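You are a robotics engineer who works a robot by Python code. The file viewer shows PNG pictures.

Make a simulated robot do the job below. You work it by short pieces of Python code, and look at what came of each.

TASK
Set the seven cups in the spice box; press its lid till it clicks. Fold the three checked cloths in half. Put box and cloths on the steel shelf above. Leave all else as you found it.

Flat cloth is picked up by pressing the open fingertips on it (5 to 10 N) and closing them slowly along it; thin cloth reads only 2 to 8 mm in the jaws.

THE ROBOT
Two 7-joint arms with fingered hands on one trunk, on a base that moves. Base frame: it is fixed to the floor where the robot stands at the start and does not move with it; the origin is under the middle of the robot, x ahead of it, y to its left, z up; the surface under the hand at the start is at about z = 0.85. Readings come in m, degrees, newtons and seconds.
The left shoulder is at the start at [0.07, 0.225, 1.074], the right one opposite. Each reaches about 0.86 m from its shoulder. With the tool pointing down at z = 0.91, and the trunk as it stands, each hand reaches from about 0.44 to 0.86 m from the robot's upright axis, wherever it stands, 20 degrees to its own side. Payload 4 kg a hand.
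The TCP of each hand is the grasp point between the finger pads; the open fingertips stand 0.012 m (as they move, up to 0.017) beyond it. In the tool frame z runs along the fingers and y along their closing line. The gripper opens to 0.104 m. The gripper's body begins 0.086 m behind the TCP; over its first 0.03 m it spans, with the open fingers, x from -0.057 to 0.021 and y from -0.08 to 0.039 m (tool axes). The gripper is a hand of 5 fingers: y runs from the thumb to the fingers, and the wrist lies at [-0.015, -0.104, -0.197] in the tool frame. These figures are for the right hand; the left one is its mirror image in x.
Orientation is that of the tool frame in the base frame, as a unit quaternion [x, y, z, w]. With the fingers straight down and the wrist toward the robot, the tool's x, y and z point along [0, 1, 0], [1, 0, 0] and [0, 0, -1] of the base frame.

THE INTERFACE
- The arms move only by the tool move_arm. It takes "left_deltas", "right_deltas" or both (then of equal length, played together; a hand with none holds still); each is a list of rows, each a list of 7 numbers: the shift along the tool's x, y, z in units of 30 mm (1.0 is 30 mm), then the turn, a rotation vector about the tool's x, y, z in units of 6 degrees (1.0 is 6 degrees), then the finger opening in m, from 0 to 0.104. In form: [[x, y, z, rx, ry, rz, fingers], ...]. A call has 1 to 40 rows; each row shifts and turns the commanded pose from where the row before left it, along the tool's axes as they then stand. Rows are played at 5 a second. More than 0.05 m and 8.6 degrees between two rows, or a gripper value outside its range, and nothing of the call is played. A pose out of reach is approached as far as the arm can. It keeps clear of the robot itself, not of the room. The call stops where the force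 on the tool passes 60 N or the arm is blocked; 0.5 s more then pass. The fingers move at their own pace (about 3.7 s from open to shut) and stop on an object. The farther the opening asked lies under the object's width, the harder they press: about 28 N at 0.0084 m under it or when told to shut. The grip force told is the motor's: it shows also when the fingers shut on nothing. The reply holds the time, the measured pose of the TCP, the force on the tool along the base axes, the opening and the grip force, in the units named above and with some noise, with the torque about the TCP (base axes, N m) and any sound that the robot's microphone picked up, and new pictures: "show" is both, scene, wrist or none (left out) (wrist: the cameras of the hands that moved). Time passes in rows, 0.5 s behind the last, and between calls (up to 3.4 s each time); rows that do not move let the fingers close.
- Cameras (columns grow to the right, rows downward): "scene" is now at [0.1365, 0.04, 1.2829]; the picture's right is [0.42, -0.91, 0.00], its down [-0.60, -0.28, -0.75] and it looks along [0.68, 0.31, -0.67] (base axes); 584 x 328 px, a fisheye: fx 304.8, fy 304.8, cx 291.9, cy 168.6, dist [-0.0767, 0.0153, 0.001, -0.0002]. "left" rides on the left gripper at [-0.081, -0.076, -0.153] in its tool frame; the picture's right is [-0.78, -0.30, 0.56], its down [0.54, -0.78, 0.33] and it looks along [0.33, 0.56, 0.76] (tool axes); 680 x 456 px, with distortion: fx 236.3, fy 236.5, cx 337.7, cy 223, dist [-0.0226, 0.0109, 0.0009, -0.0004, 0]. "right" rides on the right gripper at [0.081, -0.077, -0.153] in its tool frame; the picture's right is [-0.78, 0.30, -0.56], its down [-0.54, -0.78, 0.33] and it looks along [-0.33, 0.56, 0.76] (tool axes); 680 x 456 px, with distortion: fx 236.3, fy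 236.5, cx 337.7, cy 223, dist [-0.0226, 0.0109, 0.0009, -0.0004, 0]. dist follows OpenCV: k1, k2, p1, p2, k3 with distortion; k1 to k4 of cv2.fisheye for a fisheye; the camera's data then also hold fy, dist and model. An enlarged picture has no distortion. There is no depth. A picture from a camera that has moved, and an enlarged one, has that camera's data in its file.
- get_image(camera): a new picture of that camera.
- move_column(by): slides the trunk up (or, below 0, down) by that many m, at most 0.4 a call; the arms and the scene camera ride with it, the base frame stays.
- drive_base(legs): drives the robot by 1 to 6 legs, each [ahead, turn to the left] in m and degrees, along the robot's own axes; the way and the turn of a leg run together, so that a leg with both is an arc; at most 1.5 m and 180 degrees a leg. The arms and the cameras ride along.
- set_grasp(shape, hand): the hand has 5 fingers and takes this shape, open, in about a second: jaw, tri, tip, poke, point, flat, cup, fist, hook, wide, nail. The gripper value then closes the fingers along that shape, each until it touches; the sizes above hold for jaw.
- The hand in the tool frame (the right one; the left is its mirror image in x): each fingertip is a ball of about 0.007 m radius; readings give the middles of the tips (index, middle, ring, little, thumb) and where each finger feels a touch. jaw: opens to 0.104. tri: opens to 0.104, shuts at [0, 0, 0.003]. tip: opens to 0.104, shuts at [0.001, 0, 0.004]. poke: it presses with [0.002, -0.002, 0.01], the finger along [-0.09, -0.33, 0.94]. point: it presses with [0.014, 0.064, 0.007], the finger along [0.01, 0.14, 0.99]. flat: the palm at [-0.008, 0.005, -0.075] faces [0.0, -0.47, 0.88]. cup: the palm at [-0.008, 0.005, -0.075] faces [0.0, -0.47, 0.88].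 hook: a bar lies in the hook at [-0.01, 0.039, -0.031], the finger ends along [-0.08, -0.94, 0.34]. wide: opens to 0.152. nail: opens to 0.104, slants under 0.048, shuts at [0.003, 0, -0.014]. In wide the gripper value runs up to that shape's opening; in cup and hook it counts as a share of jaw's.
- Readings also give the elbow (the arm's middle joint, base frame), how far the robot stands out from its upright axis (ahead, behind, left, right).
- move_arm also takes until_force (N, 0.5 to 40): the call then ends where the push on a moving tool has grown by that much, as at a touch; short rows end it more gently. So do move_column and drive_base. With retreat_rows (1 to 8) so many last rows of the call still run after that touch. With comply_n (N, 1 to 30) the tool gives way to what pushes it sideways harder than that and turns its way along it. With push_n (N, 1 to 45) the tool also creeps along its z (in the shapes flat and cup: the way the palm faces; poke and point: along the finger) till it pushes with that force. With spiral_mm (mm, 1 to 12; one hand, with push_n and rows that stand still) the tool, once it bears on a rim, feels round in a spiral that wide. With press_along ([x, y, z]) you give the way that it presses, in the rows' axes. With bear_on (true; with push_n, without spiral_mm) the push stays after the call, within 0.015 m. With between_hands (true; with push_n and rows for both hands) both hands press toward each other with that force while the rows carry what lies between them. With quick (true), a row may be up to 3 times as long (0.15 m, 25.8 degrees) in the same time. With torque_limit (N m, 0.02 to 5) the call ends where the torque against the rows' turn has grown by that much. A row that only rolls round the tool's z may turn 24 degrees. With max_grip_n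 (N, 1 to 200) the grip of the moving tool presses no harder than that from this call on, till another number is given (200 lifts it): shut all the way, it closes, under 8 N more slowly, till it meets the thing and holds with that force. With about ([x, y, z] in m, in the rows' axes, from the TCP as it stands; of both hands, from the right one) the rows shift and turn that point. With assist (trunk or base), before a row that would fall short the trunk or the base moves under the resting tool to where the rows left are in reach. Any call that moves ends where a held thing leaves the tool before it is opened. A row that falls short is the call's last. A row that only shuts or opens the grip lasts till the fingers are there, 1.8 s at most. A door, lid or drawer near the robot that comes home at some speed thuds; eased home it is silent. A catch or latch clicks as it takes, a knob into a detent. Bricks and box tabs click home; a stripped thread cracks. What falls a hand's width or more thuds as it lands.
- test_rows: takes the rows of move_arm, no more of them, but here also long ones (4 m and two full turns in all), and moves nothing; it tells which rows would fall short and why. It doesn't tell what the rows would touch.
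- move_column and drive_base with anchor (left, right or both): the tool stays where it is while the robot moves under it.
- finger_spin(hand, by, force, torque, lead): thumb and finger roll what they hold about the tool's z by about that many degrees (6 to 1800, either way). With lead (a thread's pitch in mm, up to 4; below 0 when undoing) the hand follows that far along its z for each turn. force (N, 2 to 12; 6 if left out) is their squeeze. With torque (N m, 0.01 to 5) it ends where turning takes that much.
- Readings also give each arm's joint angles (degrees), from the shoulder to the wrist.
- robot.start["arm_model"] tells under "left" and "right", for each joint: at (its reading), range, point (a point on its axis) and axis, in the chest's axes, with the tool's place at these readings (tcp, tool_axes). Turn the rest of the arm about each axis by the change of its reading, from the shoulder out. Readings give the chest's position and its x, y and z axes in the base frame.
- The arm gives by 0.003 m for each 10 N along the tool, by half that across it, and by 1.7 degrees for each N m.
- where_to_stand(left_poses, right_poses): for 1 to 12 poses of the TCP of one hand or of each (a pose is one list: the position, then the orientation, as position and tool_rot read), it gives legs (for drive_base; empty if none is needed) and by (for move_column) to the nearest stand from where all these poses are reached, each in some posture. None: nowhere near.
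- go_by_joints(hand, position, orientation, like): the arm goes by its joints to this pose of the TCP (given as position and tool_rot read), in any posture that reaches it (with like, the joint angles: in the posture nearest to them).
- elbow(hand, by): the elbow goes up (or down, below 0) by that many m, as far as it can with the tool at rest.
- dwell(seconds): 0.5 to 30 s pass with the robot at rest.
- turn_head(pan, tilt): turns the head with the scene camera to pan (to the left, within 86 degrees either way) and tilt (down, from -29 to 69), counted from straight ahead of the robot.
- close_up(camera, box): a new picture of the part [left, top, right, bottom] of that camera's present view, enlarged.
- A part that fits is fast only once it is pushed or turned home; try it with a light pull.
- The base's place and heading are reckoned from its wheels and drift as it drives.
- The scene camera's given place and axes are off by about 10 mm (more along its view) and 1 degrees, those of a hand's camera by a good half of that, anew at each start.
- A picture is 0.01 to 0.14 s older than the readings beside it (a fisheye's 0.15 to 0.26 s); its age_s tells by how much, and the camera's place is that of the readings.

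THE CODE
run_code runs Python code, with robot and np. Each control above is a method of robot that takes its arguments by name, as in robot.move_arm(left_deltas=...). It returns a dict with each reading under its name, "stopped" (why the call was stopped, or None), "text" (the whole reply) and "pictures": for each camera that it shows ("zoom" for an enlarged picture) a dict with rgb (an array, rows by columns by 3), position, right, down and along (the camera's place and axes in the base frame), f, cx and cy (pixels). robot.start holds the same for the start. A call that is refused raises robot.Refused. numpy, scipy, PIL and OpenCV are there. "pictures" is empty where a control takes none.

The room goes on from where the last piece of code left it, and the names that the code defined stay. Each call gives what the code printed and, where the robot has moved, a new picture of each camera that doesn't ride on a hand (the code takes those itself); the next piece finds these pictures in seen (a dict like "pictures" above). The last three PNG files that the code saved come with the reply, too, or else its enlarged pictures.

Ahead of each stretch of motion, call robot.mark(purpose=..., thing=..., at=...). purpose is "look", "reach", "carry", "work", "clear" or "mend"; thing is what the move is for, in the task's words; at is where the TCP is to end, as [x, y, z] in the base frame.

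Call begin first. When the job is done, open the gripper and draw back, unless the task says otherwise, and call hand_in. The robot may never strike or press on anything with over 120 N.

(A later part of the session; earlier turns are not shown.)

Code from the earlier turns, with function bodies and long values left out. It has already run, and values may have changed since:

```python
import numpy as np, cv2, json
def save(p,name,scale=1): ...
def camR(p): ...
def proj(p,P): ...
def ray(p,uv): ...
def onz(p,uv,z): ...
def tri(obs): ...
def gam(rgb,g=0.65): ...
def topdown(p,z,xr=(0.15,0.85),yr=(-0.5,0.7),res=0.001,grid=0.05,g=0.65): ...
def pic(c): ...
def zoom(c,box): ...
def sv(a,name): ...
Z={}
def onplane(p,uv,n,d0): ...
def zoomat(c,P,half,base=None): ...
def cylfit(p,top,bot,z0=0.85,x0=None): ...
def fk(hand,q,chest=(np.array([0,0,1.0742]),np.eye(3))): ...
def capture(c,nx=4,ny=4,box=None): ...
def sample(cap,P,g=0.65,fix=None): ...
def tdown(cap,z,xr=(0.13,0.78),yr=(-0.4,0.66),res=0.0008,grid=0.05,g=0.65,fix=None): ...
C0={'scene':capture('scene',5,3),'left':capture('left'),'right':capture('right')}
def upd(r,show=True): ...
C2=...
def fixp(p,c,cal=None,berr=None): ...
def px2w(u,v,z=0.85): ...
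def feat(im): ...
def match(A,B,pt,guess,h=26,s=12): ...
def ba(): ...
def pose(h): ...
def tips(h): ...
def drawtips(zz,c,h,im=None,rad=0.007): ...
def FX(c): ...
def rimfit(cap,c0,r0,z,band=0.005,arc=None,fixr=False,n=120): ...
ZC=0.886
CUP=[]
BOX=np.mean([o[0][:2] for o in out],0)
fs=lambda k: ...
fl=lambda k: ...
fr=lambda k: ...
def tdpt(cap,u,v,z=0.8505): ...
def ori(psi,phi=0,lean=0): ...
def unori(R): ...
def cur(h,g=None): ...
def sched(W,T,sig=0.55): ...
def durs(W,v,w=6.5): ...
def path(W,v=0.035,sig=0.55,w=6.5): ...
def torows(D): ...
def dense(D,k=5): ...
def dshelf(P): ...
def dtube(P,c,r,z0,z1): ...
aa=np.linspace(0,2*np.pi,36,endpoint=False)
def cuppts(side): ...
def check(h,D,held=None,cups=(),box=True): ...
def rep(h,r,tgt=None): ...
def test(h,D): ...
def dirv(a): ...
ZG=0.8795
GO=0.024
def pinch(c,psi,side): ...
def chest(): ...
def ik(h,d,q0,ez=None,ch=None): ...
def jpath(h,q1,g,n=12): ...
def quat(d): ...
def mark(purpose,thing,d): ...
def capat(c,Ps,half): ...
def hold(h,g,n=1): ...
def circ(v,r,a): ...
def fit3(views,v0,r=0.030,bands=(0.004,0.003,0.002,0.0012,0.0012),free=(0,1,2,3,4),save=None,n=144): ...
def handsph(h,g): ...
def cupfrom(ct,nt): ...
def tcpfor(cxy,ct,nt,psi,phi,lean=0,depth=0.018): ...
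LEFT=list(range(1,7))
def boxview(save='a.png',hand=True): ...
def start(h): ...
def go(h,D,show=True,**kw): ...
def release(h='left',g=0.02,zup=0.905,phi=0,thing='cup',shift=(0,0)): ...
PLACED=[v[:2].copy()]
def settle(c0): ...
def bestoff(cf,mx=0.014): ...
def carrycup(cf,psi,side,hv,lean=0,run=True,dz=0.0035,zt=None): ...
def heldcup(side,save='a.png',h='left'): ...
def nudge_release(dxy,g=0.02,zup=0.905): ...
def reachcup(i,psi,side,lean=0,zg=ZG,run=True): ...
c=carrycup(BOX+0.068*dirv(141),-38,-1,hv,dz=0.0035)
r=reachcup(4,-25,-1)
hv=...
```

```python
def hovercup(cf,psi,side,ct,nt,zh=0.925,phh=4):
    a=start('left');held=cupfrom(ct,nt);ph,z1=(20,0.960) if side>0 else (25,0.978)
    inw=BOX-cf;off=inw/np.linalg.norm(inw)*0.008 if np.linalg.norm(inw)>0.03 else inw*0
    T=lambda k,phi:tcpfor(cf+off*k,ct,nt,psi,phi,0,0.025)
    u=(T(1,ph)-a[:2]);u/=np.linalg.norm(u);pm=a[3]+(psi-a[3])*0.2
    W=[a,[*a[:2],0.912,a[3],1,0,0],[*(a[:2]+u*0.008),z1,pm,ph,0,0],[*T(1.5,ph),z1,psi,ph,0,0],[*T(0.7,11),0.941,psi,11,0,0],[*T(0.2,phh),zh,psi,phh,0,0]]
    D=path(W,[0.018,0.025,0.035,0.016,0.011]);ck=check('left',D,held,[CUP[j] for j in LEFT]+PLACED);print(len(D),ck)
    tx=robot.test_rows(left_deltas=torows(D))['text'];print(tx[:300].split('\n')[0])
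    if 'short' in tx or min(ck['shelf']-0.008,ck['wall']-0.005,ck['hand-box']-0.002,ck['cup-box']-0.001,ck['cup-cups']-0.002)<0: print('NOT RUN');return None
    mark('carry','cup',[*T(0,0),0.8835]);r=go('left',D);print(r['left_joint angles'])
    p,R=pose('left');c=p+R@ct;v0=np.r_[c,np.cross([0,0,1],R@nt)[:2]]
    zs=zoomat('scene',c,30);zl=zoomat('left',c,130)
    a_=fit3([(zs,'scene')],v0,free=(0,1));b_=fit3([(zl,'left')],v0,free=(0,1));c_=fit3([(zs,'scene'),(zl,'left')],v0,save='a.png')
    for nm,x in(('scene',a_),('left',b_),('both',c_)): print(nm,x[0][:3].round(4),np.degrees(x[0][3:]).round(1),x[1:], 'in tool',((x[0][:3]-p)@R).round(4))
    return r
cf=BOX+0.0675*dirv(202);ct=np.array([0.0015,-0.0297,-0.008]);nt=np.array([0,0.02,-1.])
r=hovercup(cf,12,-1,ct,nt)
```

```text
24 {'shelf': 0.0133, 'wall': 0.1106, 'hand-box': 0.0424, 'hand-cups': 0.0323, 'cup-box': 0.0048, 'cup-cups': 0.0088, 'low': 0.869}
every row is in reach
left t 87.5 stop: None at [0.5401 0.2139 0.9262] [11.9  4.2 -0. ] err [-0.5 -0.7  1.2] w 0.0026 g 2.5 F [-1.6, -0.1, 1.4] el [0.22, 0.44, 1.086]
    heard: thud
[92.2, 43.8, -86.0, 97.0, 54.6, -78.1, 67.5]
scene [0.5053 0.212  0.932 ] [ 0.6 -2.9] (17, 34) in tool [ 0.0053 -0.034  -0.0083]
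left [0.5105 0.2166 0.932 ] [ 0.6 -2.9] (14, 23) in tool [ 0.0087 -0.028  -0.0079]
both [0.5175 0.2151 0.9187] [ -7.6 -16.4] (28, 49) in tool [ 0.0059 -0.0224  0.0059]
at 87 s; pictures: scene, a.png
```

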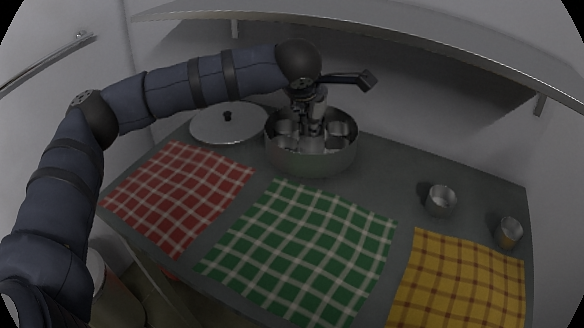

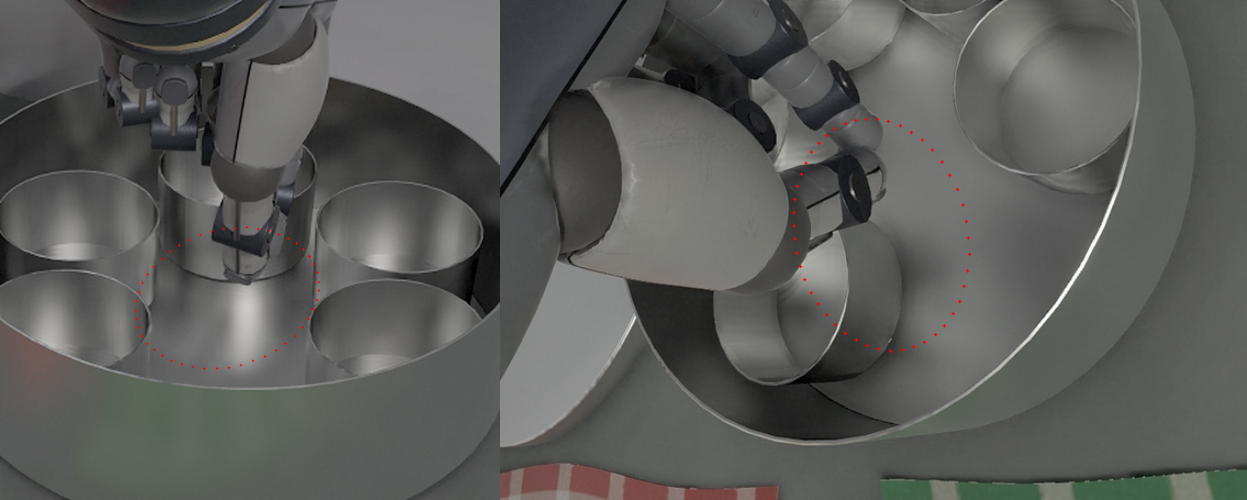

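```python
print(r['text'][:1100])
zs=zoom('scene',[410,170,530,260]);sv(gam(zs['rgb']),'a.png')
g0=onz(fixp(seen['scene'],'scene'),[(441,195)],ZC)[0];print(g0)
zs=zoomat('scene',g0,30);print(fit3([(zs,'scene')],np.r_[g0,0,0],free=(0,1),bands=(0.008,0.005,0.003,0.002,0.0012),save='b.png'))
zs=zoomat('scene',np.r_[CUP[5],ZC],30);print(fit3([(zs,'scene')],np.r_[CUP[5],ZC,0,0],free=(0,1)))
zb=zoom('left',[250,200,450,350]);sv(drawtips(zb,'left','left'),'c.png')
```

```text
clock: 87.5
left_position: [0.5401, 0.2139, 0.9262]
left_tool_rot: [0.63, 0.776, 0.028, 0.023]
left_ft_force: [-1.6, -0.1, 1.4]
left_ft_torque: [-0.01, 0.03, 0.08]
left_grip_width: 0.0026
left_gripper_force: 2.5
left_shape: tip
left_fingertips: [[-0.0027, 0.0035, 0.0032], [0.0084, -0.0025, -0.0544], [0.0249, -0.0073, -0.0623], [0.0364, -0.0081, -0.067], [0.0005, -0.0072, 0.0019]]
left_joint angles: [92.2, 43.8, -86.0, 97.0, 54.6, -78.1, 67.5]
left_elbow: [0.22, 0.44, 1.086]
right_position: [0.2722, -0.4123, 1.0016]
right_tool_rot: [0.707, 0.707, 0.002, 0.0]
right_ft_force: [0.8, 0.6, 0.9]
right_ft_torque: [0.0, 0.13, -0.12]
right_grip_width: 0.1037
right_gripper_force: 0.2
right_shape: jaw
right_fingertips: [[0.0062, 0.0587, 0.0033], [-0.0111, 0.059, 0.0037], [-0.0283, 0.0595, 0.0003], [-0.0431, 0.0566, -0.019], [0.0007, -0.0584, 0.002]]
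right_joint angles: [-18.1, 74.2, 56.8, 129.7, 83.5, -96.0, 26.5]
right_elbow: [-0.042, -0.547, 1.002]
left joints allow a turn about the tool's z of: [140.0, -120.0]
trunk travel left (down, up): [-0.57, 0.37]
robot x, y, heading: [-0.1023, 0.0046, 
[ 0.50473925 -0.06508608  0.886     ]
(array([ 0.50430526, -0.07044032,  0.886     ,  0.        ,  0.        ]), 109, 122)
(array([ 0.47247817, -0.236845  ,  0.886     ,  0.        ,  0.        ]), 120, 124)
at 87 s; pictures: a.png, b.png, c.png
```

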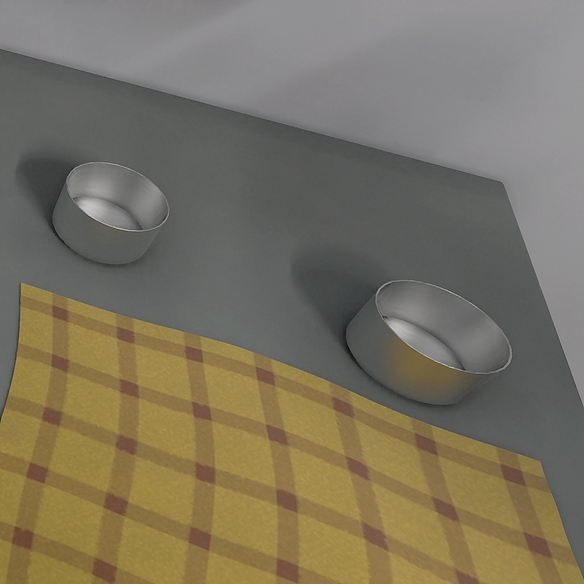

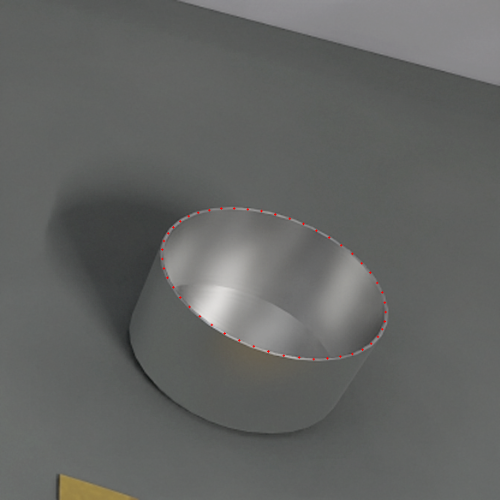

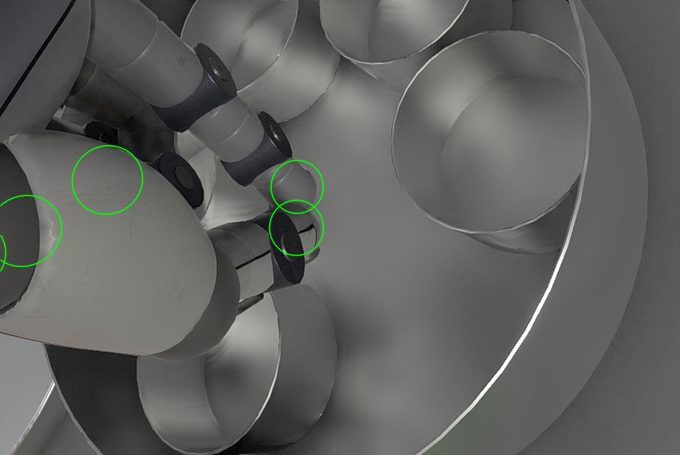

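```python
CUP[4]=np.array([0.5043,-0.0704]);LEFT.append(4)
def reachcup(i,psi,side,lean=0,zg=0.8755,run=True,purpose='reach',gn=10):
    a=start('left');t=pinch(CUP[i],psi,side);u=(t-a[:2])/np.linalg.norm(t-a[:2])
    pm=a[3]+(psi-a[3])*0.15
    W=[a,[*(a[:2]+u*0.006),0.947,pm,16,a[5]*0.8,GO],[*(t-u*0.03),0.942,psi,15,lean,GO],[*t,0.908,psi,1.5,lean,GO],[*t,zg,psi,0,lean,GO]]
    D=path(W,[0.02,0.04,0.022,0.013]);ck=check('left',D,None,[CUP[j] for j in LEFT]+PLACED);print(len(D),ck)
    D=np.vstack([D,np.r_[D[-1][:6],0.0],np.r_[D[-1][:6],0.0]])
    tx=robot.test_rows(left_deltas=torows(D))['text'];print(tx[:300].split('\n')[0])
    if 'short' in tx or min(ck['shelf']-0.008,ck['wall']-0.005,ck['hand-box']-0.003,ck['hand-cups']-0.001)<0 or not run: print('NOT RUN');return None
    mark(purpose,'cup',D[-1]);r=go('left',D,max_grip_n=gn);LEFT.remove(i);print(r['left_fingertips'][0],r['left_fingertips'][4],r['left_joint angles']);return r
r=reachcup(4,-15,-1,purpose='mend')
if r: hv=heldcup(-1)
```

```text
17 {'shelf': 0.0137, 'wall': 0.1046, 'hand-box': 0.0163, 'hand-cups': 0.0095, 'low': 0.865}
every row is in reach
left t 93.1 stop: None at [ 0.5326 -0.0783  0.8763] [-15.1  -0.1   0.1] err [-0.7 -0.1  0.8] w 0.0 g 10.5 F [-0.8, -0.2, 0.9] el [0.299, 0.242, 1.069]
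    left_touch: [[-0.0013, -0.0009, 0.0044], -, -, -, [-0.0008, -0.0027, 0.0033]]
[-0.0026, 0.0039, 0.0043] [0.0001, -0.0084, 0.0013] [88.8, 6.2, -88.4, 74.0, 57.8, -69.6, 57.8]
rim centre [ 0.5056 -0.0645  0.887 ] tilt [-0.3  0.9] in tool [ 0.0063 -0.0297 -0.0106] normal in tool [ 0.01   0.012 -1.   ] 123 190
at 93 s; pictures: scene, a.png
```

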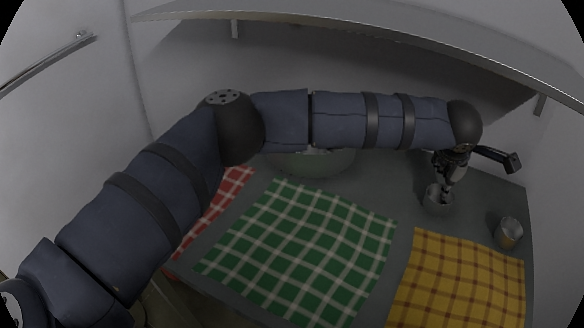

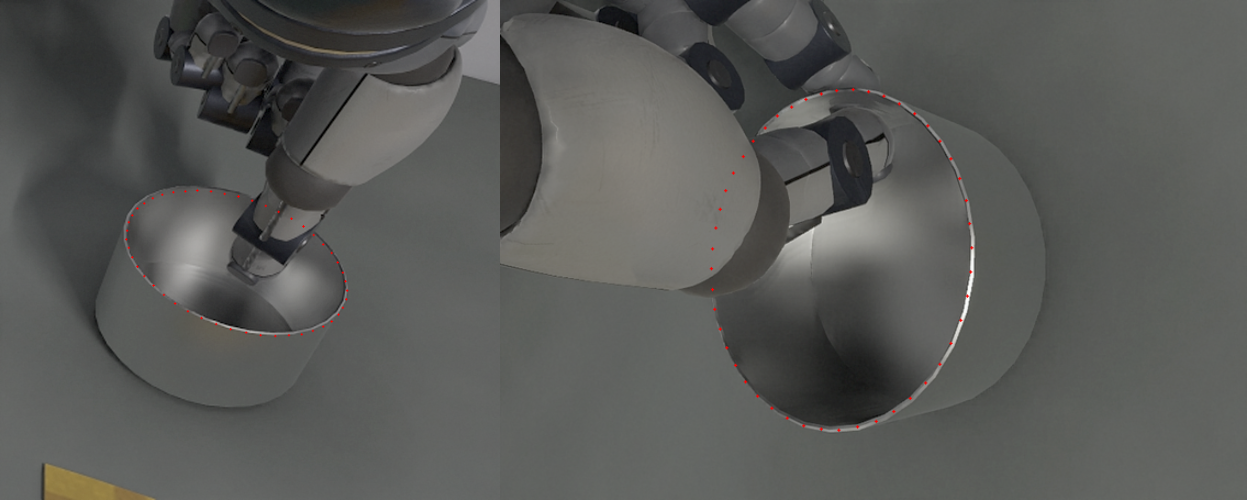

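```python
def hovercup(cf,psi,side,ct,nt,zh=0.921,phh=3,purpose='carry'):
    a=start('left');held=cupfrom(ct,nt);ph,z1=(16,0.952) if side>0 else (20,0.968)
    inw=BOX-cf;off=inw/np.linalg.norm(inw)*0.008 if np.linalg.norm(inw)>0.03 else inw*0
    T=lambda k,phi:tcpfor(cf+off*k,ct,nt,psi,phi,0,0.025)
    c0=a[:2]+(ori(*a[3:6])@ct)[:2];e=cf+off*1.5;L=np.linalg.norm(e-c0)
    def at(dist):
        for s in np.linspace(0,1,200):
            c=c0+(e-c0)*s
            if np.linalg.norm(c-BOX)<dist: return c,s
    (c1,s1),(c2,s2)=at(0.215),at(0.150);ps=lambda s:a[3]+(psi-a[3])*s
    W=[a,[*a[:2],0.895,a[3],0,0,0],[*tcpfor(c1,ct,nt,ps(s1),2,0,0.025),0.908,ps(s1),2,0,0],[*tcpfor(c2,ct,nt,ps(s2),ph,0,0.025),z1,ps(s2),ph,0,0],[*T(1.5,ph),z1,psi,ph,0,0],[*T(0.7,9),0.936,psi,9,0,0],[*T(0.2,phh),zh,psi,phh,0,0]]
    D=path(W,[0.012,0.025,0.022,0.025,0.014,0.010],sig=0.8,w=4.5);ck=check('left',D,held,[CUP[j] for j in LEFT]+PLACED);print(len(D),ck)
    tx=robot.test_rows(left_deltas=torows(D))['text'];print(tx[:300].split('\n')[0])
    if 'short' in tx or min(ck['shelf']-0.008,ck['wall']-0.005,ck['hand-box']-0.002,ck['cup-box']-0.001,ck['cup-cups']-0.002)<0: print('NOT RUN');return None
    mark(purpose,'cup',[*T(0,0),0.88]);r=go('left',D);print(r['left_joint angles'],r['left_fingertips'][0],r['left_fingertips'][4])
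    p,R=pose('left');c=p+R@ct;v0=np.r_[c,np.cross([0,0,1],R@nt)[:2]]
    zs=zoomat('scene',c,30);zl=zoomat('left',c,130);B=(0.006,0.004,0.003,0.002,0.0012)
    a_=fit3([(zs,'scene')],v0,free=(0,1),bands=B);b_=fit3([(zl,'left')],v0,free=(0,1),bands=B);c_=fit3([(zs,'scene'),(zl,'left')],v0,bands=B,save='a.png')
    for nm,x in(('scene',a_),('left',b_),('both',c_)): print(nm,x[0][:3].round(4),np.degrees(x[0][3:]).round(1),x[1:], 'in tool',((x[0][:3]-p)@R).round(4))
    return r
ct=np.array([0.004,-0.0297,-0.0106]);nt=np.array([0,0.012,-1.])
r=hovercup(cf,12,-1,ct,nt)
```

```text
23 {'shelf': 0.0135, 'wall': 0.1046, 'hand-box': 0.0406, 'hand-cups': 0.0275, 'cup-box': 0.0048, 'cup-cups': 0.008, 'low': 0.865}
every row is in reach
left t 98.0 stop: None at [0.5407 0.2122 0.9215] [12.1  3.3 -0. ] err [-0.7  0.   0.5] w 0.0 g 10.1 F [-1.4, -0.2, 0.5] el [0.222, 0.437, 1.087]
    left_touch: [[-0.0022, 0.0, 0.004], -, -, -, [-0.0014, -0.003, 0.0026]]
[92.5, 43.2, -86.9, 96.1, 55.6, -77.8, 67.5] [-0.0026, 0.0039, 0.0043] [-0.0002, -0.0079, 0.0027]
scene [0.5112 0.2127 0.9304] [ 0.5 -2.5] (52, 79) in tool [ 0.0067 -0.0282 -0.0105]
left [0.5095 0.2121 0.9304] [ 0.5 -2.5] (91, 102) in tool [ 0.0064 -0.03   -0.0106]
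both [0.5093 0.2112 0.9316] [-1.1 -2.2] (144, 180) in tool [ 0.0056 -0.0302 -0.0118]
at 98 s; pictures: scene, a.png
```

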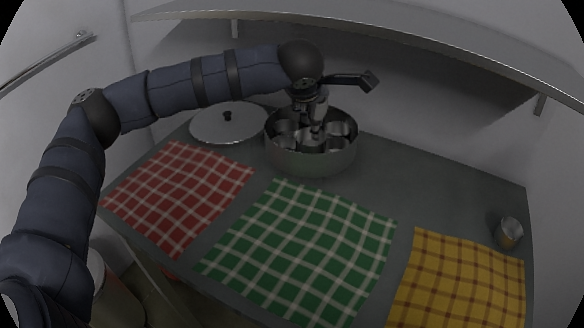

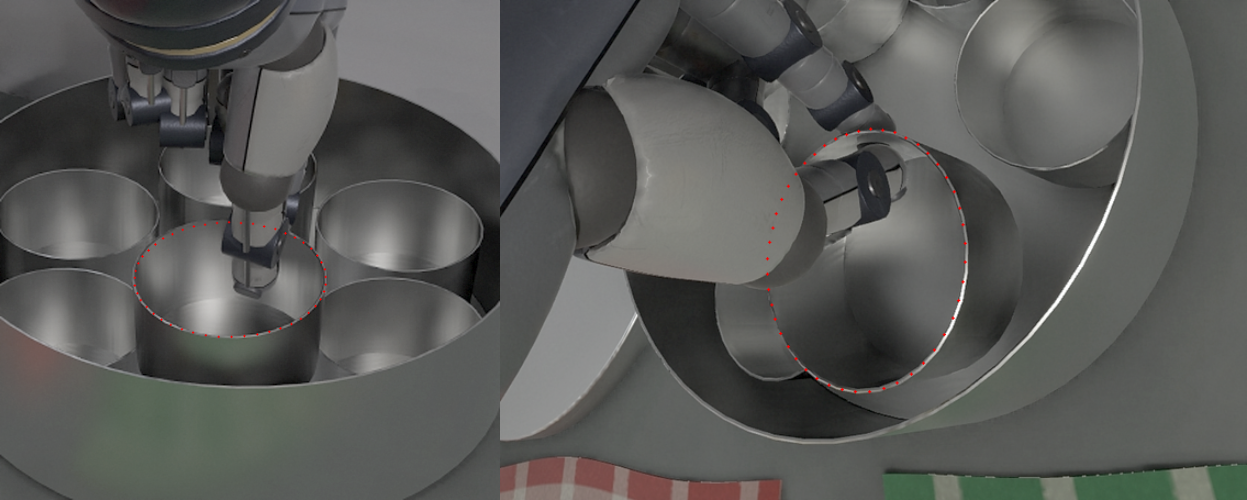

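```python
def lower(cf,psi,ct,nt,zp):
    a=start('left');held=cupfrom(ct,nt);t=tcpfor(cf,ct,nt,psi,0)-(pose('left')[0][:2]-a[:2])*0.7
    W=[a,[*t,0.913,psi,0,0,0],[*t,zp+0.006,psi,0,0,0],[*t,zp,psi,0,0,0]]
    D=path(W,[0.005,0.009,0.005]);print(len(D),check('left',D,held,PLACED));return go('left',D)
ct=np.array([0.006,-0.0295,-0.011])
r=lower(cf,12,ct,nt,0.8798);c=settle(cf)
if abs(r['left_ft_force'][2])<5: r=release();PLACED.append(settle(c));cs,cl=boxview()
```

```text
10 {'shelf': 0.0157, 'wall': 0.1174, 'hand-box': 0.0174, 'hand-cups': 0.006, 'cup-box': 0.0038, 'cup-cups': 0.0042, 'low': 0.8693}
left t 100.0 stop: None at [0.5411 0.209  0.8804] [12.   0.2 -0.1] err [-0.3 -0.7  0.6] w 0.0 g 9.9 F [-0.6, -0.1, 0.1] el [0.226, 0.432, 1.073]
    left_touch: [[-0.002, 0.0004, 0.0041], -, -, -, [-0.0011, -0.0029, 0.0036]]
placed [0.516  0.2113] 21 [0.5105 0.2091] 45 ring 0.0658 ang -157.8 gaps [0.0501, 0.0702, 0.0505, 0.0029, 0.0035]
left t 102.4 stop: None at [0.5403 0.2092 0.9055] [12.   0.2 -0.1] err [-1.1 -0.5  0.5] w 0.0197 g 0.2 F [-1.2, 0.5, -1.3] el [0.226, 0.432, 1.083]
placed [0.511 0.209] 31 [0.5099 0.2082] 50 ring 0.0681 ang -157.4 gaps [0.0524, 0.0725, 0.0522, 0.0036, 0.0051]
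at 102 s; pictures: scene, a.png
```

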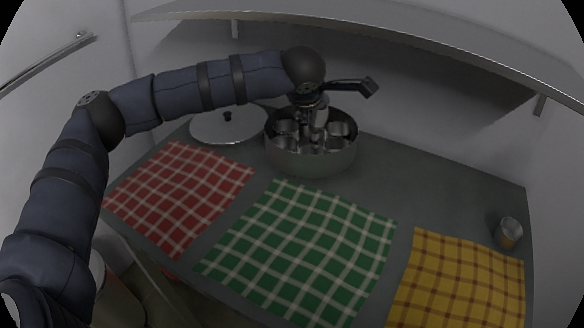

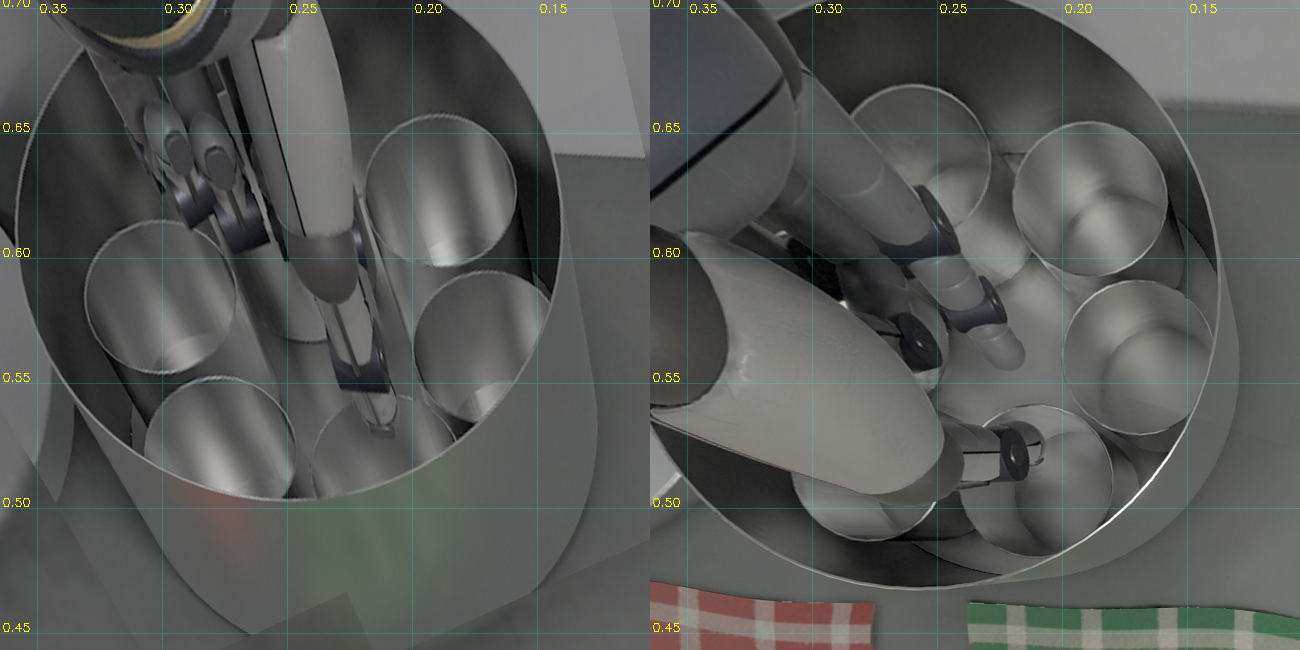

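```python
from scipy.optimize import minimize
CC=minimize(lambda c:-min(np.linalg.norm(c-q) for q in PLACED),BOX,method='Nelder-Mead',options={'xatol':1e-5,'fatol':1e-6,'initial_simplex':[BOX,BOX+[0.002,0],BOX+[0,0.002]]}).x
print(CC,[round(float(np.linalg.norm(CC-q)-0.0612),4) for q in PLACED],[round(float(np.degrees(np.arctan2(*(q-CC)[::-1]))),0) for q in PLACED])
r=reachcup(5,-22,-1,zg=0.8775)
if r: hv=heldcup(-1)
```

```text
[0.57413898 0.23229321] [0.0042, 0.0044, 0.0042, 0.0042, 0.0087, 0.0069] [84.0, 21.0, -43.0, -102.0, 143.0, -160.0]
21 {'shelf': 0.0217, 'wall': 0.1174, 'hand-box': 0.017, 'hand-cups': 0.0109, 'low': 0.867}
left hand would fall short: row 18, 19 (row 18: the arm would meet the robot's body; short by 0.01 m and 1.0 degrees; no clear posture reaches the last pose from here; it does with the base 0.1 m ahead and 0.0 to the left; it does with the tool turned by [-6.0, -14.0, 0.0] degrees about the base axe
NOT RUN
at 102 s; pictures: scene
```

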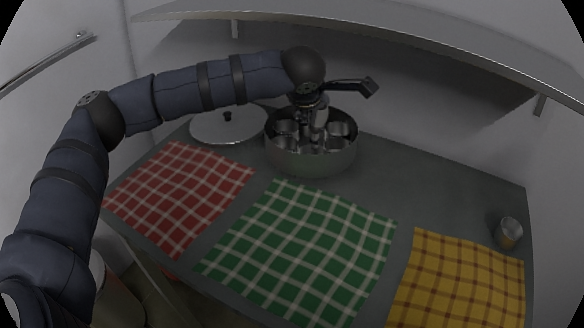

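```python
for psi,lean in[(-40,0),(-55,0),(-35,-6),(-22,-8),(-22,-12)]:
    print(psi,lean);reachcup(5,psi,-1,lean=lean,zg=0.8775,run=False)
```

```text
-40 0
22 {'shelf': 0.0217, 'wall': 0.1174, 'hand-box': 0.0168, 'hand-cups': 0.0109, 'low': 0.867}
every row is in reach
NOT RUN
-55 0
22 {'shelf': 0.0217, 'wall': 0.1174, 'hand-box': 0.0168, 'hand-cups': 0.0109, 'low': 0.867}
every row is in reach
NOT RUN
-35 -6
22 {'shelf': 0.0217, 'wall': 0.1174, 'hand-box': 0.0168, 'hand-cups': 0.0105, 'low': 0.867}
every row is in reach
NOT RUN
-22 -8
21 {'shelf': 0.0217, 'wall': 0.1174, 'hand-box': 0.017, 'hand-cups': 0.0104, 'low': 0.867}
every row is in reach
NOT RUN
-22 -12
21 {'shelf': 0.0217, 'wall': 0.1174, 'hand-box': 0.017, 'hand-cups': 0.0101, 'low': 0.8671}
every row is in reach
NOT RUN
at 102 s; pictures: scene
```

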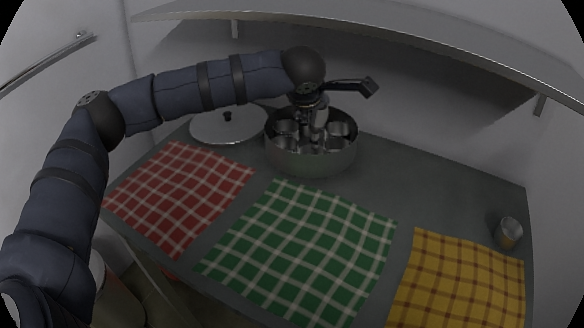

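```python
r=reachcup(5,-45,-1,zg=0.8775)
if r: hv=heldcup(-1)
```

```text
22 {'shelf': 0.0217, 'wall': 0.1174, 'hand-box': 0.0169, 'hand-cups': 0.0109, 'low': 0.867}
every row is in reach
left t 108.4 stop: None at [ 0.4924 -0.2585  0.8788] [-45.2  -0.1   0. ] err [-1.1 -0.6  1.3] w 0.0012 g 10.0 F [-0.5, 0.7, 0.6] el [0.272, 0.094, 1.068]
    left_touch: [[-0.0025, -0.0011, 0.003], -, -, -, [-0.0018, -0.0036, 0.0031]]
[-0.0039, 0.0028, 0.0032] [0.0005, -0.0089, 0.0021] [88.6, -20.0, -86.6, 43.5, 73.4, -56.9, 21.8]
rim centre [ 0.4711 -0.2351  0.8886] tilt [-0.8 -0.1] in tool [ 0.0014 -0.0316 -0.0098] normal in tool [ 0.01  -0.013 -1.   ] 125 182
at 108 s; pictures: scene, a.png
```

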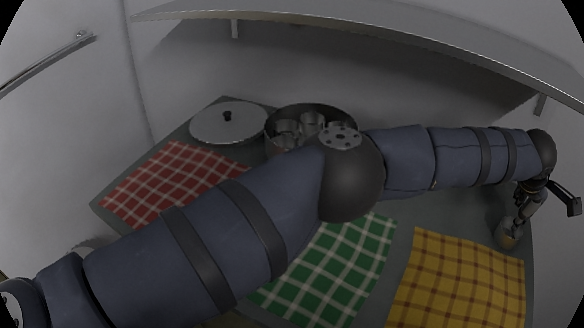

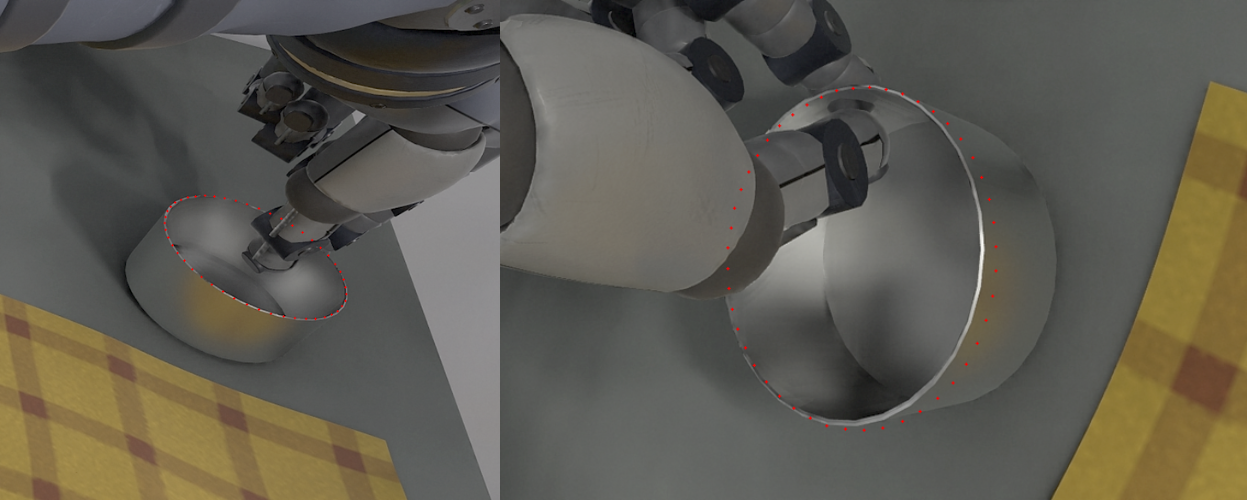

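```python
ct=np.array([0.002,-0.0305,-0.009]);nt=np.array([0,0.0,-1.])
r=hovercup(CC,-11,-1,ct,nt,zh=0.923,phh=3.5)
```

```text
31 {'shelf': 0.0105, 'wall': 0.0532, 'hand-box': 0.0413, 'hand-cups': 0.0259, 'cup-box': 0.0078, 'cup-cups': 0.0081, 'low': 0.867}
every row is in reach
left t 114.7 stop: None at [0.6019 0.2243 0.9233] [-11.2   3.3  -0. ] err [-0.8 -0.4  0.3] w 0.0 g 10.0 F [-1.6, 0.5, 0.5] el [0.23, 0.428, 1.089]
    left_touch: [[-0.0008, -0.0009, 0.0044], -, -, -, [-0.0006, -0.0045, 0.0036]]
[93.4, 41.1, -88.0, 77.3, 72.8, -58.5, 29.6] [-0.0012, 0.0026, 0.004] [-0.0004, -0.0084, 0.0031]
scene [0.5734 0.2342 0.9306] [-0.6 -3.2] (65, 74) in tool [ 0.0042 -0.0295 -0.0089]
left [0.5722 0.2331 0.9306] [-0.6 -3.2] (92, 114) in tool [ 0.0029 -0.0304 -0.009 ]
both [0.5722 0.2332 0.9305] [ 0.4 -2.3] (132, 186) in tool [ 0.003  -0.0304 -0.009 ]
at 115 s; pictures: scene, a.png
```

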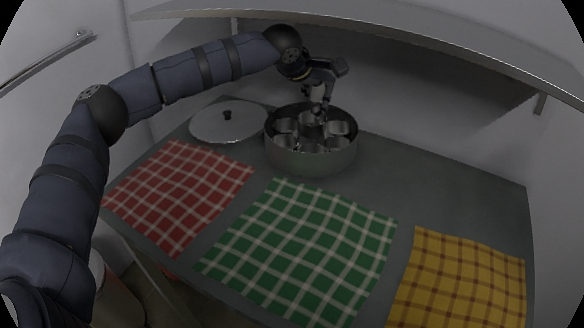

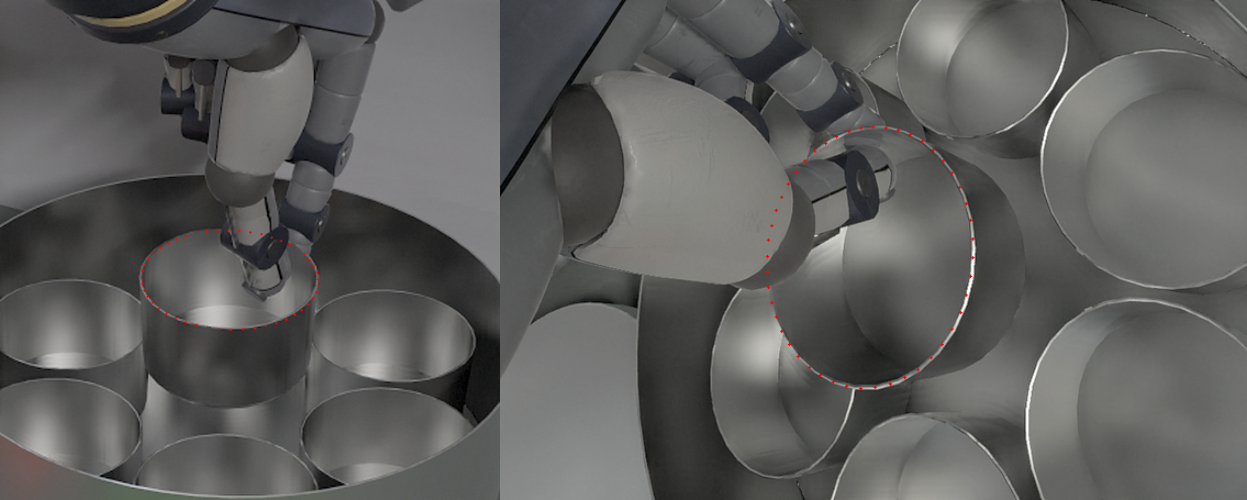

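```python
ct=np.array([0.0033,-0.030,-0.009]);cf=CC+[-0.0012,0.0003]
r=lower(cf,-4,ct,nt,0.8823);c=settle(cf)
if abs(r['left_ft_force'][2])<5:
    r=release(g=0.014,shift=-0.0035*dirv(-4));PLACED.append(settle(c));cs,cl=boxview()
```

```text
10 {'shelf': 0.0147, 'wall': 0.052, 'hand-box': 0.0238, 'hand-cups': -0.0045, 'cup-box': 0.0683, 'cup-cups': 0.0041, 'low': 0.8718}
left t 116.8 stop: None at [0.6032 0.2274 0.8833] [-4.2 -0.2 -0.1] err [ 0.  -0.1  1. ] w 0.0 g 10.4 F [-0.1, 0.8, 0.3] el [0.238, 0.417, 1.075]
    left_touch: [[-0.0014, -0.0012, 0.0033], -, -, -, [-0.0007, -0.0041, 0.0031]]
placed [0.5744 0.2298] 45 [0.5725 0.2292] 96 ring 0.0053 ang -90.4 gaps [0.0072, 0.0065, 0.0031, 0.0012, 0.0097, 0.0049]
left t 118.4 stop: None at [0.599  0.2279 0.9055] [-4.2 -0.2 -0.1] err [-0.7  0.2  0.5] w 0.0146 g 0.0 F [-1.0, -0.1, -0.6] el [0.236, 0.419, 1.088]
placed [0.5689 0.2304] 57 [0.5683 0.2296] 81 ring 0.0066 ang -133.9 gaps [0.0074, 0.0105, 0.0069, 0.001, 0.0058, 0.0008]
at 118 s; pictures: scene, a.png
```

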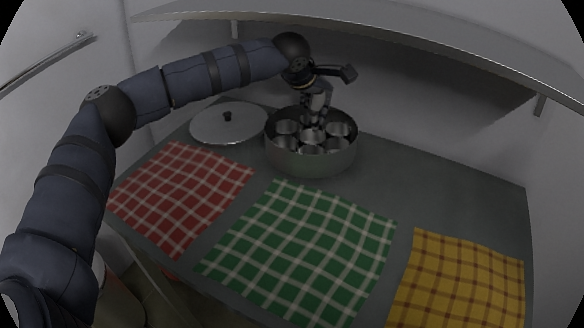

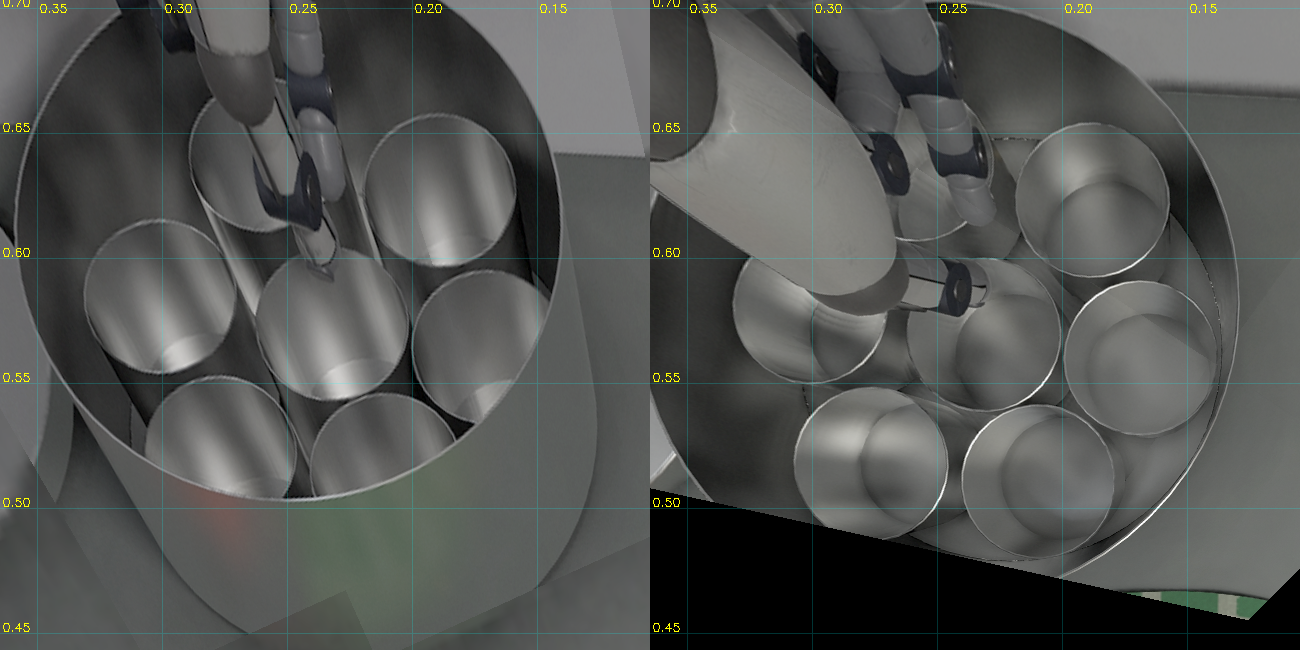

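```python
def virt(cap,P,fov,n=600,up=(0,0,1)):
    q=fixp(cap['base'],cap['cam']);o=q['position'];d=np.asarray(P)-o;dist=np.linalg.norm(d);d/=dist
    rt=np.cross(d,up);rt/=np.linalg.norm(rt);dn=np.cross(d,rt);f=n/fov*dist
    u,v=np.meshgrid(np.arange(n)-n/2,np.arange(n)-n/2)
    im=sample(cap,o+(d+u[...,None]*rt/f+v[...,None]*dn/f)*dist,0.65,FX(cap['cam']))
    return dict(rgb=im,position=o,right=rt,down=dn,along=d,f=f,cx=n/2,cy=n/2)
KN=np.array([0.592,0.468,0.88])
cs=capat('scene',[KN],50);cs['tiles'].append(zoomat('scene',KN,14))
V={'s':virt(cs,KN,0.26,660),'l':virt(C2['left'],KN,0.26,660),'sk':virt(cs,KN,0.07,440),'lk':virt(C2['left'],KN,0.07,440),'lk0':virt(C0['left'],KN,0.07,440)}
sv(np.hstack([V['s']['rgb'],V['l']['rgb']]),'a.png');sv(np.hstack([V[k]['rgb'] for k in('sk','lk','lk0')]),'b.png')
sv(gam(Z['r_box']['rgb'][:200,:300]).repeat(3,0).repeat(3,1),'c.png')
```

```text
at 118 s; pictures: a.png, b.png, c.png
```

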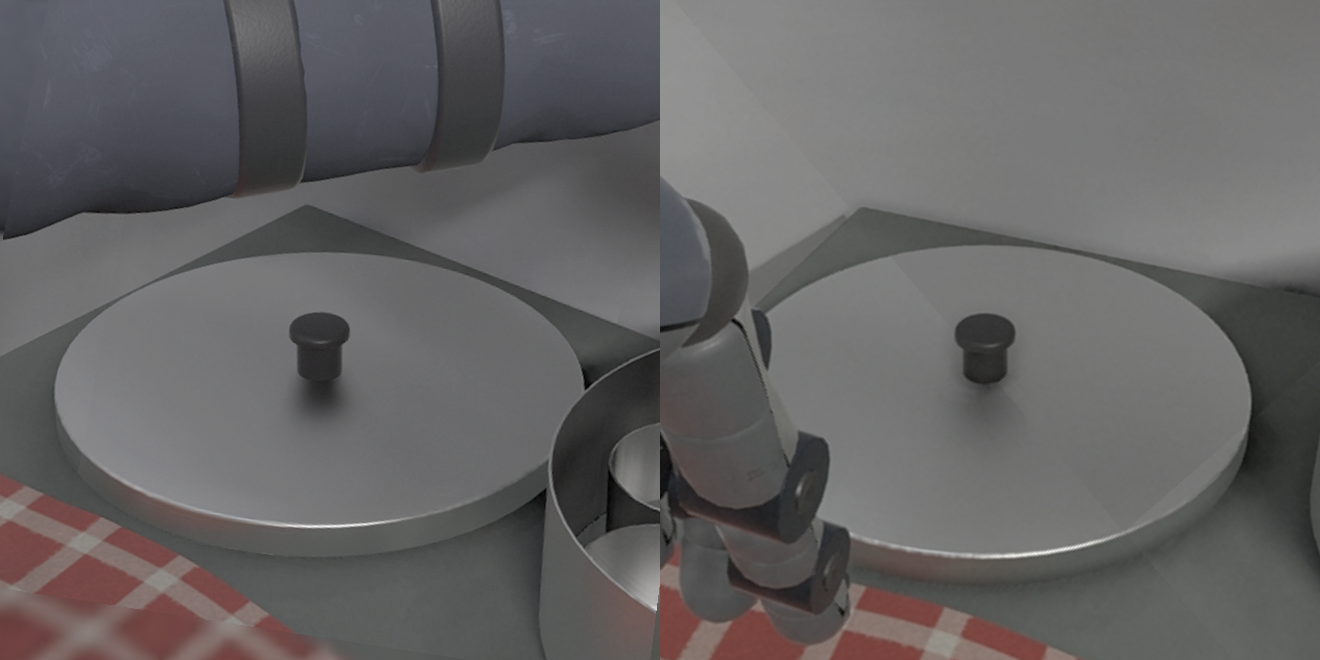

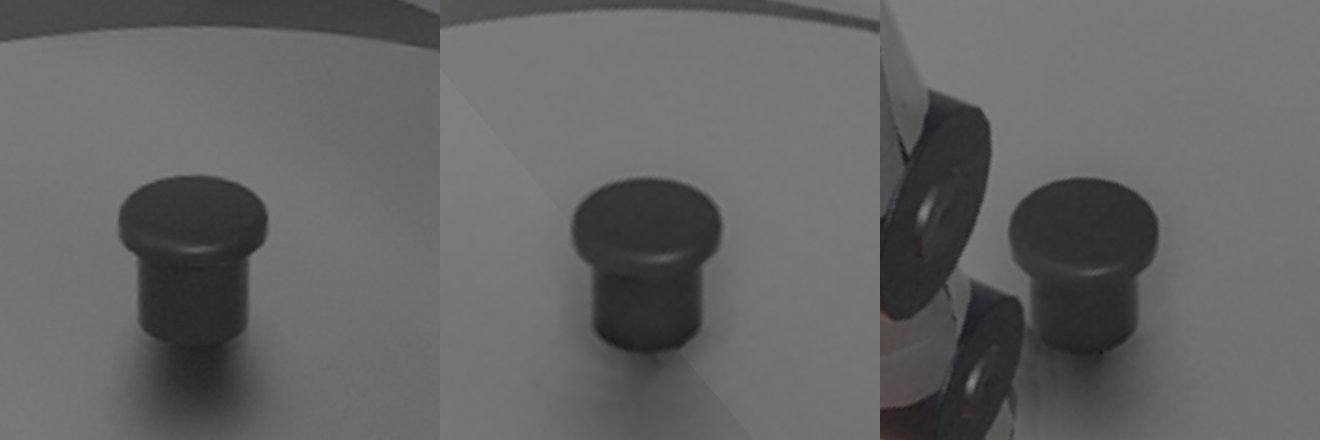

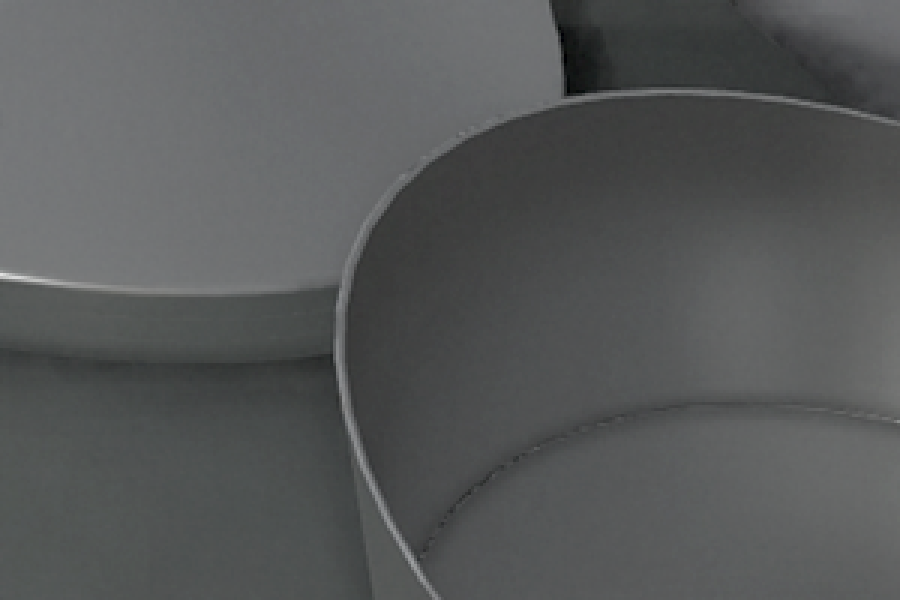

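```python
print('cap',tri([(V['sk'],(194,220)),(V['lk'],(647-440,228)),(V['lk0'],(1084-880,232))]))
print('lid s',cylfit(V['s'],[(55,388),(90,322),(160,278),(320,252),(480,284),(560,338),(520,474),(440,511),(330,526),(200,510),(100,462)],[(100,487),(200,540),(330,556),(440,540),(520,503)],z0=0.8505))
print('lid l',cylfit(V['l'],[(800-660,285),(890-660,257),(990-660,245),(1130-660,266),(1220-660,325),(1251-660,395),(1200-660,487),(1100-660,539),(1000-660,555),(900-660,548)],[(900-660,570),(1000-660,579),(1100-660,563),(1200-660,511)],z0=0.8505))
X=tri([(V['sk'],(194,220)),(V['lk'],(647-440,228)),(V['lk0'],(1084-880,232))])[0]
for k,pts in(('sk',[(194,345),(194,267)]),('lk',[(207,352),(207,277)])):
    q=V[k];h=np.r_[q['along'][:2],0];h/=np.linalg.norm(h)
    print(k,onplane(q,[pts[0]],h,X@h-0.0088).round(4),onplane(q,[pts[1]],h,X@h-0.0118).round(4))
print('cap d',148*0.07/440,'stem d',110*0.07/440)
```

```text
cap (array([0.58465832, 0.46743279, 0.88332289]), [0.00014259345864338745, 0.00019204092724741704, 0.00015147014292947052])
lid s (array([0.5844, 0.4681, 0.1032, 0.0131]), np.float64(0.0021))
lid l (array([0.5889, 0.469 , 0.105 , 0.0109]), np.float64(0.0023))
sk [[0.5777 0.462  0.8658]] [[0.5754 0.4601 0.8818]]
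lk [[0.5763 0.4646 0.8656]] [[0.5735 0.4636 0.8819]]
cap d 0.023545454545454546 stem d 0.0175
at 118 s; pictures: none, as the robot has not moved
```

```python
KNOB=np.array([0.5847,0.4674]);LPSI,LLEAN=10,-30
Rl=ori(LPSI,0,LLEAN);tk=np.r_[KNOB,0.8735]-Rl@np.array([0,-0.0005,0.0035])
a=start('left')
W=[a,[a[0],a[1]+0.006,0.947,-3,15,-4,0.02],[tk[0],tk[1]-0.04,0.94,LPSI,3,LLEAN,0.042],[*tk[:2],0.91,LPSI,0,LLEAN,0.042],[*tk,LPSI,0,LLEAN,0.042]]
D=path(W,[0.02,0.035,0.02,0.012]);print(len(D),check('left',D,None,PLACED));test('left',D)
c_,r_=handsph('left',0.042);print(((tk+c_@Rl.T)[:,2]-r_).round(3))
```

```text
17 {'shelf': 0.0176, 'wall': 0.0555, 'hand-box': 0.0156, 'hand-cups': 0.008, 'low': 0.8665}
test: every row is in reach
left fingertips at the last pose, as now bent (base frame): [[0.599, 0.469, 0.874], [0.575, 0.5, 0.915], [0.57, 0.517, 0.913], [0.566, 0.53, 0.914], [0.57, 0.465, 0.875]]
[0.866 0.876 0.891 0.867 0.879 0.895 0.906 0.883 0.887 0.882 0.886 0.884 0.913 0.929 1.022 0.998]
at 118 s; pictures: scene
```

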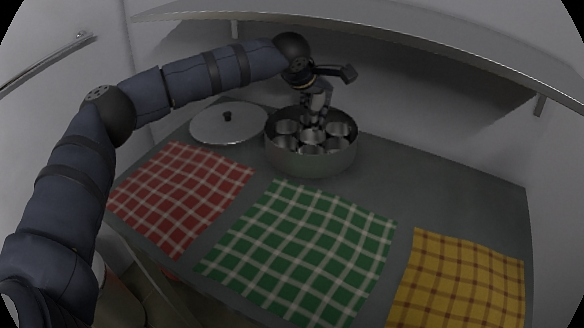

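```python
mark('reach','lid',D[-1]);r=go('left',D);print(r['left_joint angles'],tips('left').round(4))
def knobdraw(zz,c,im,K=None,z0=0.865):
    q=fixp(zz,c);K=KNOB if K is None else K
    for rr,z in((0.0118,z0+0.0183),(0.0088,z0)):
        uv=proj(q,[[K[0]+rr*np.cos(t),K[1]+rr*np.sin(t),z] for t in aa]);cv2.polylines(im,[(uv*16).astype(np.int32)],True,(255,0,0),1,cv2.LINE_AA,4)
    return im
za=zoomat('scene',np.r_[KNOB,0.885],25);zb=zoomat('left',np.r_[KNOB,0.88],90)
sv(knobdraw(za,'scene',drawtips(za,'scene','left')),'a.png');sv(knobdraw(zb,'left',drawtips(zb,'left','left')),'b.png')
```

```text
left t 121.9 stop: None at [0.5847 0.4695 0.8775] [  9.9   0.1 -30. ] err [-0.2  0.3  1. ] w 0.0418 g 0.2 F [-1.3, -0.4, 0.8] el [0.159, 0.493, 1.042]
    left_touch: [-, -, -, -, [0.0061, -0.031, 0.0114]]
[78.5, 57.4, -74.5, 49.4, 111.0, -52.8, 1.0] [[0.6127 0.4728 0.8743]
 [0.5755 0.4996 0.9135]
 [0.569  0.5168 0.9128]
 [0.5639 0.5309 0.9126]
 [0.5555 0.4628 0.8751]]
at 122 s; pictures: scene, a.png, b.png
```

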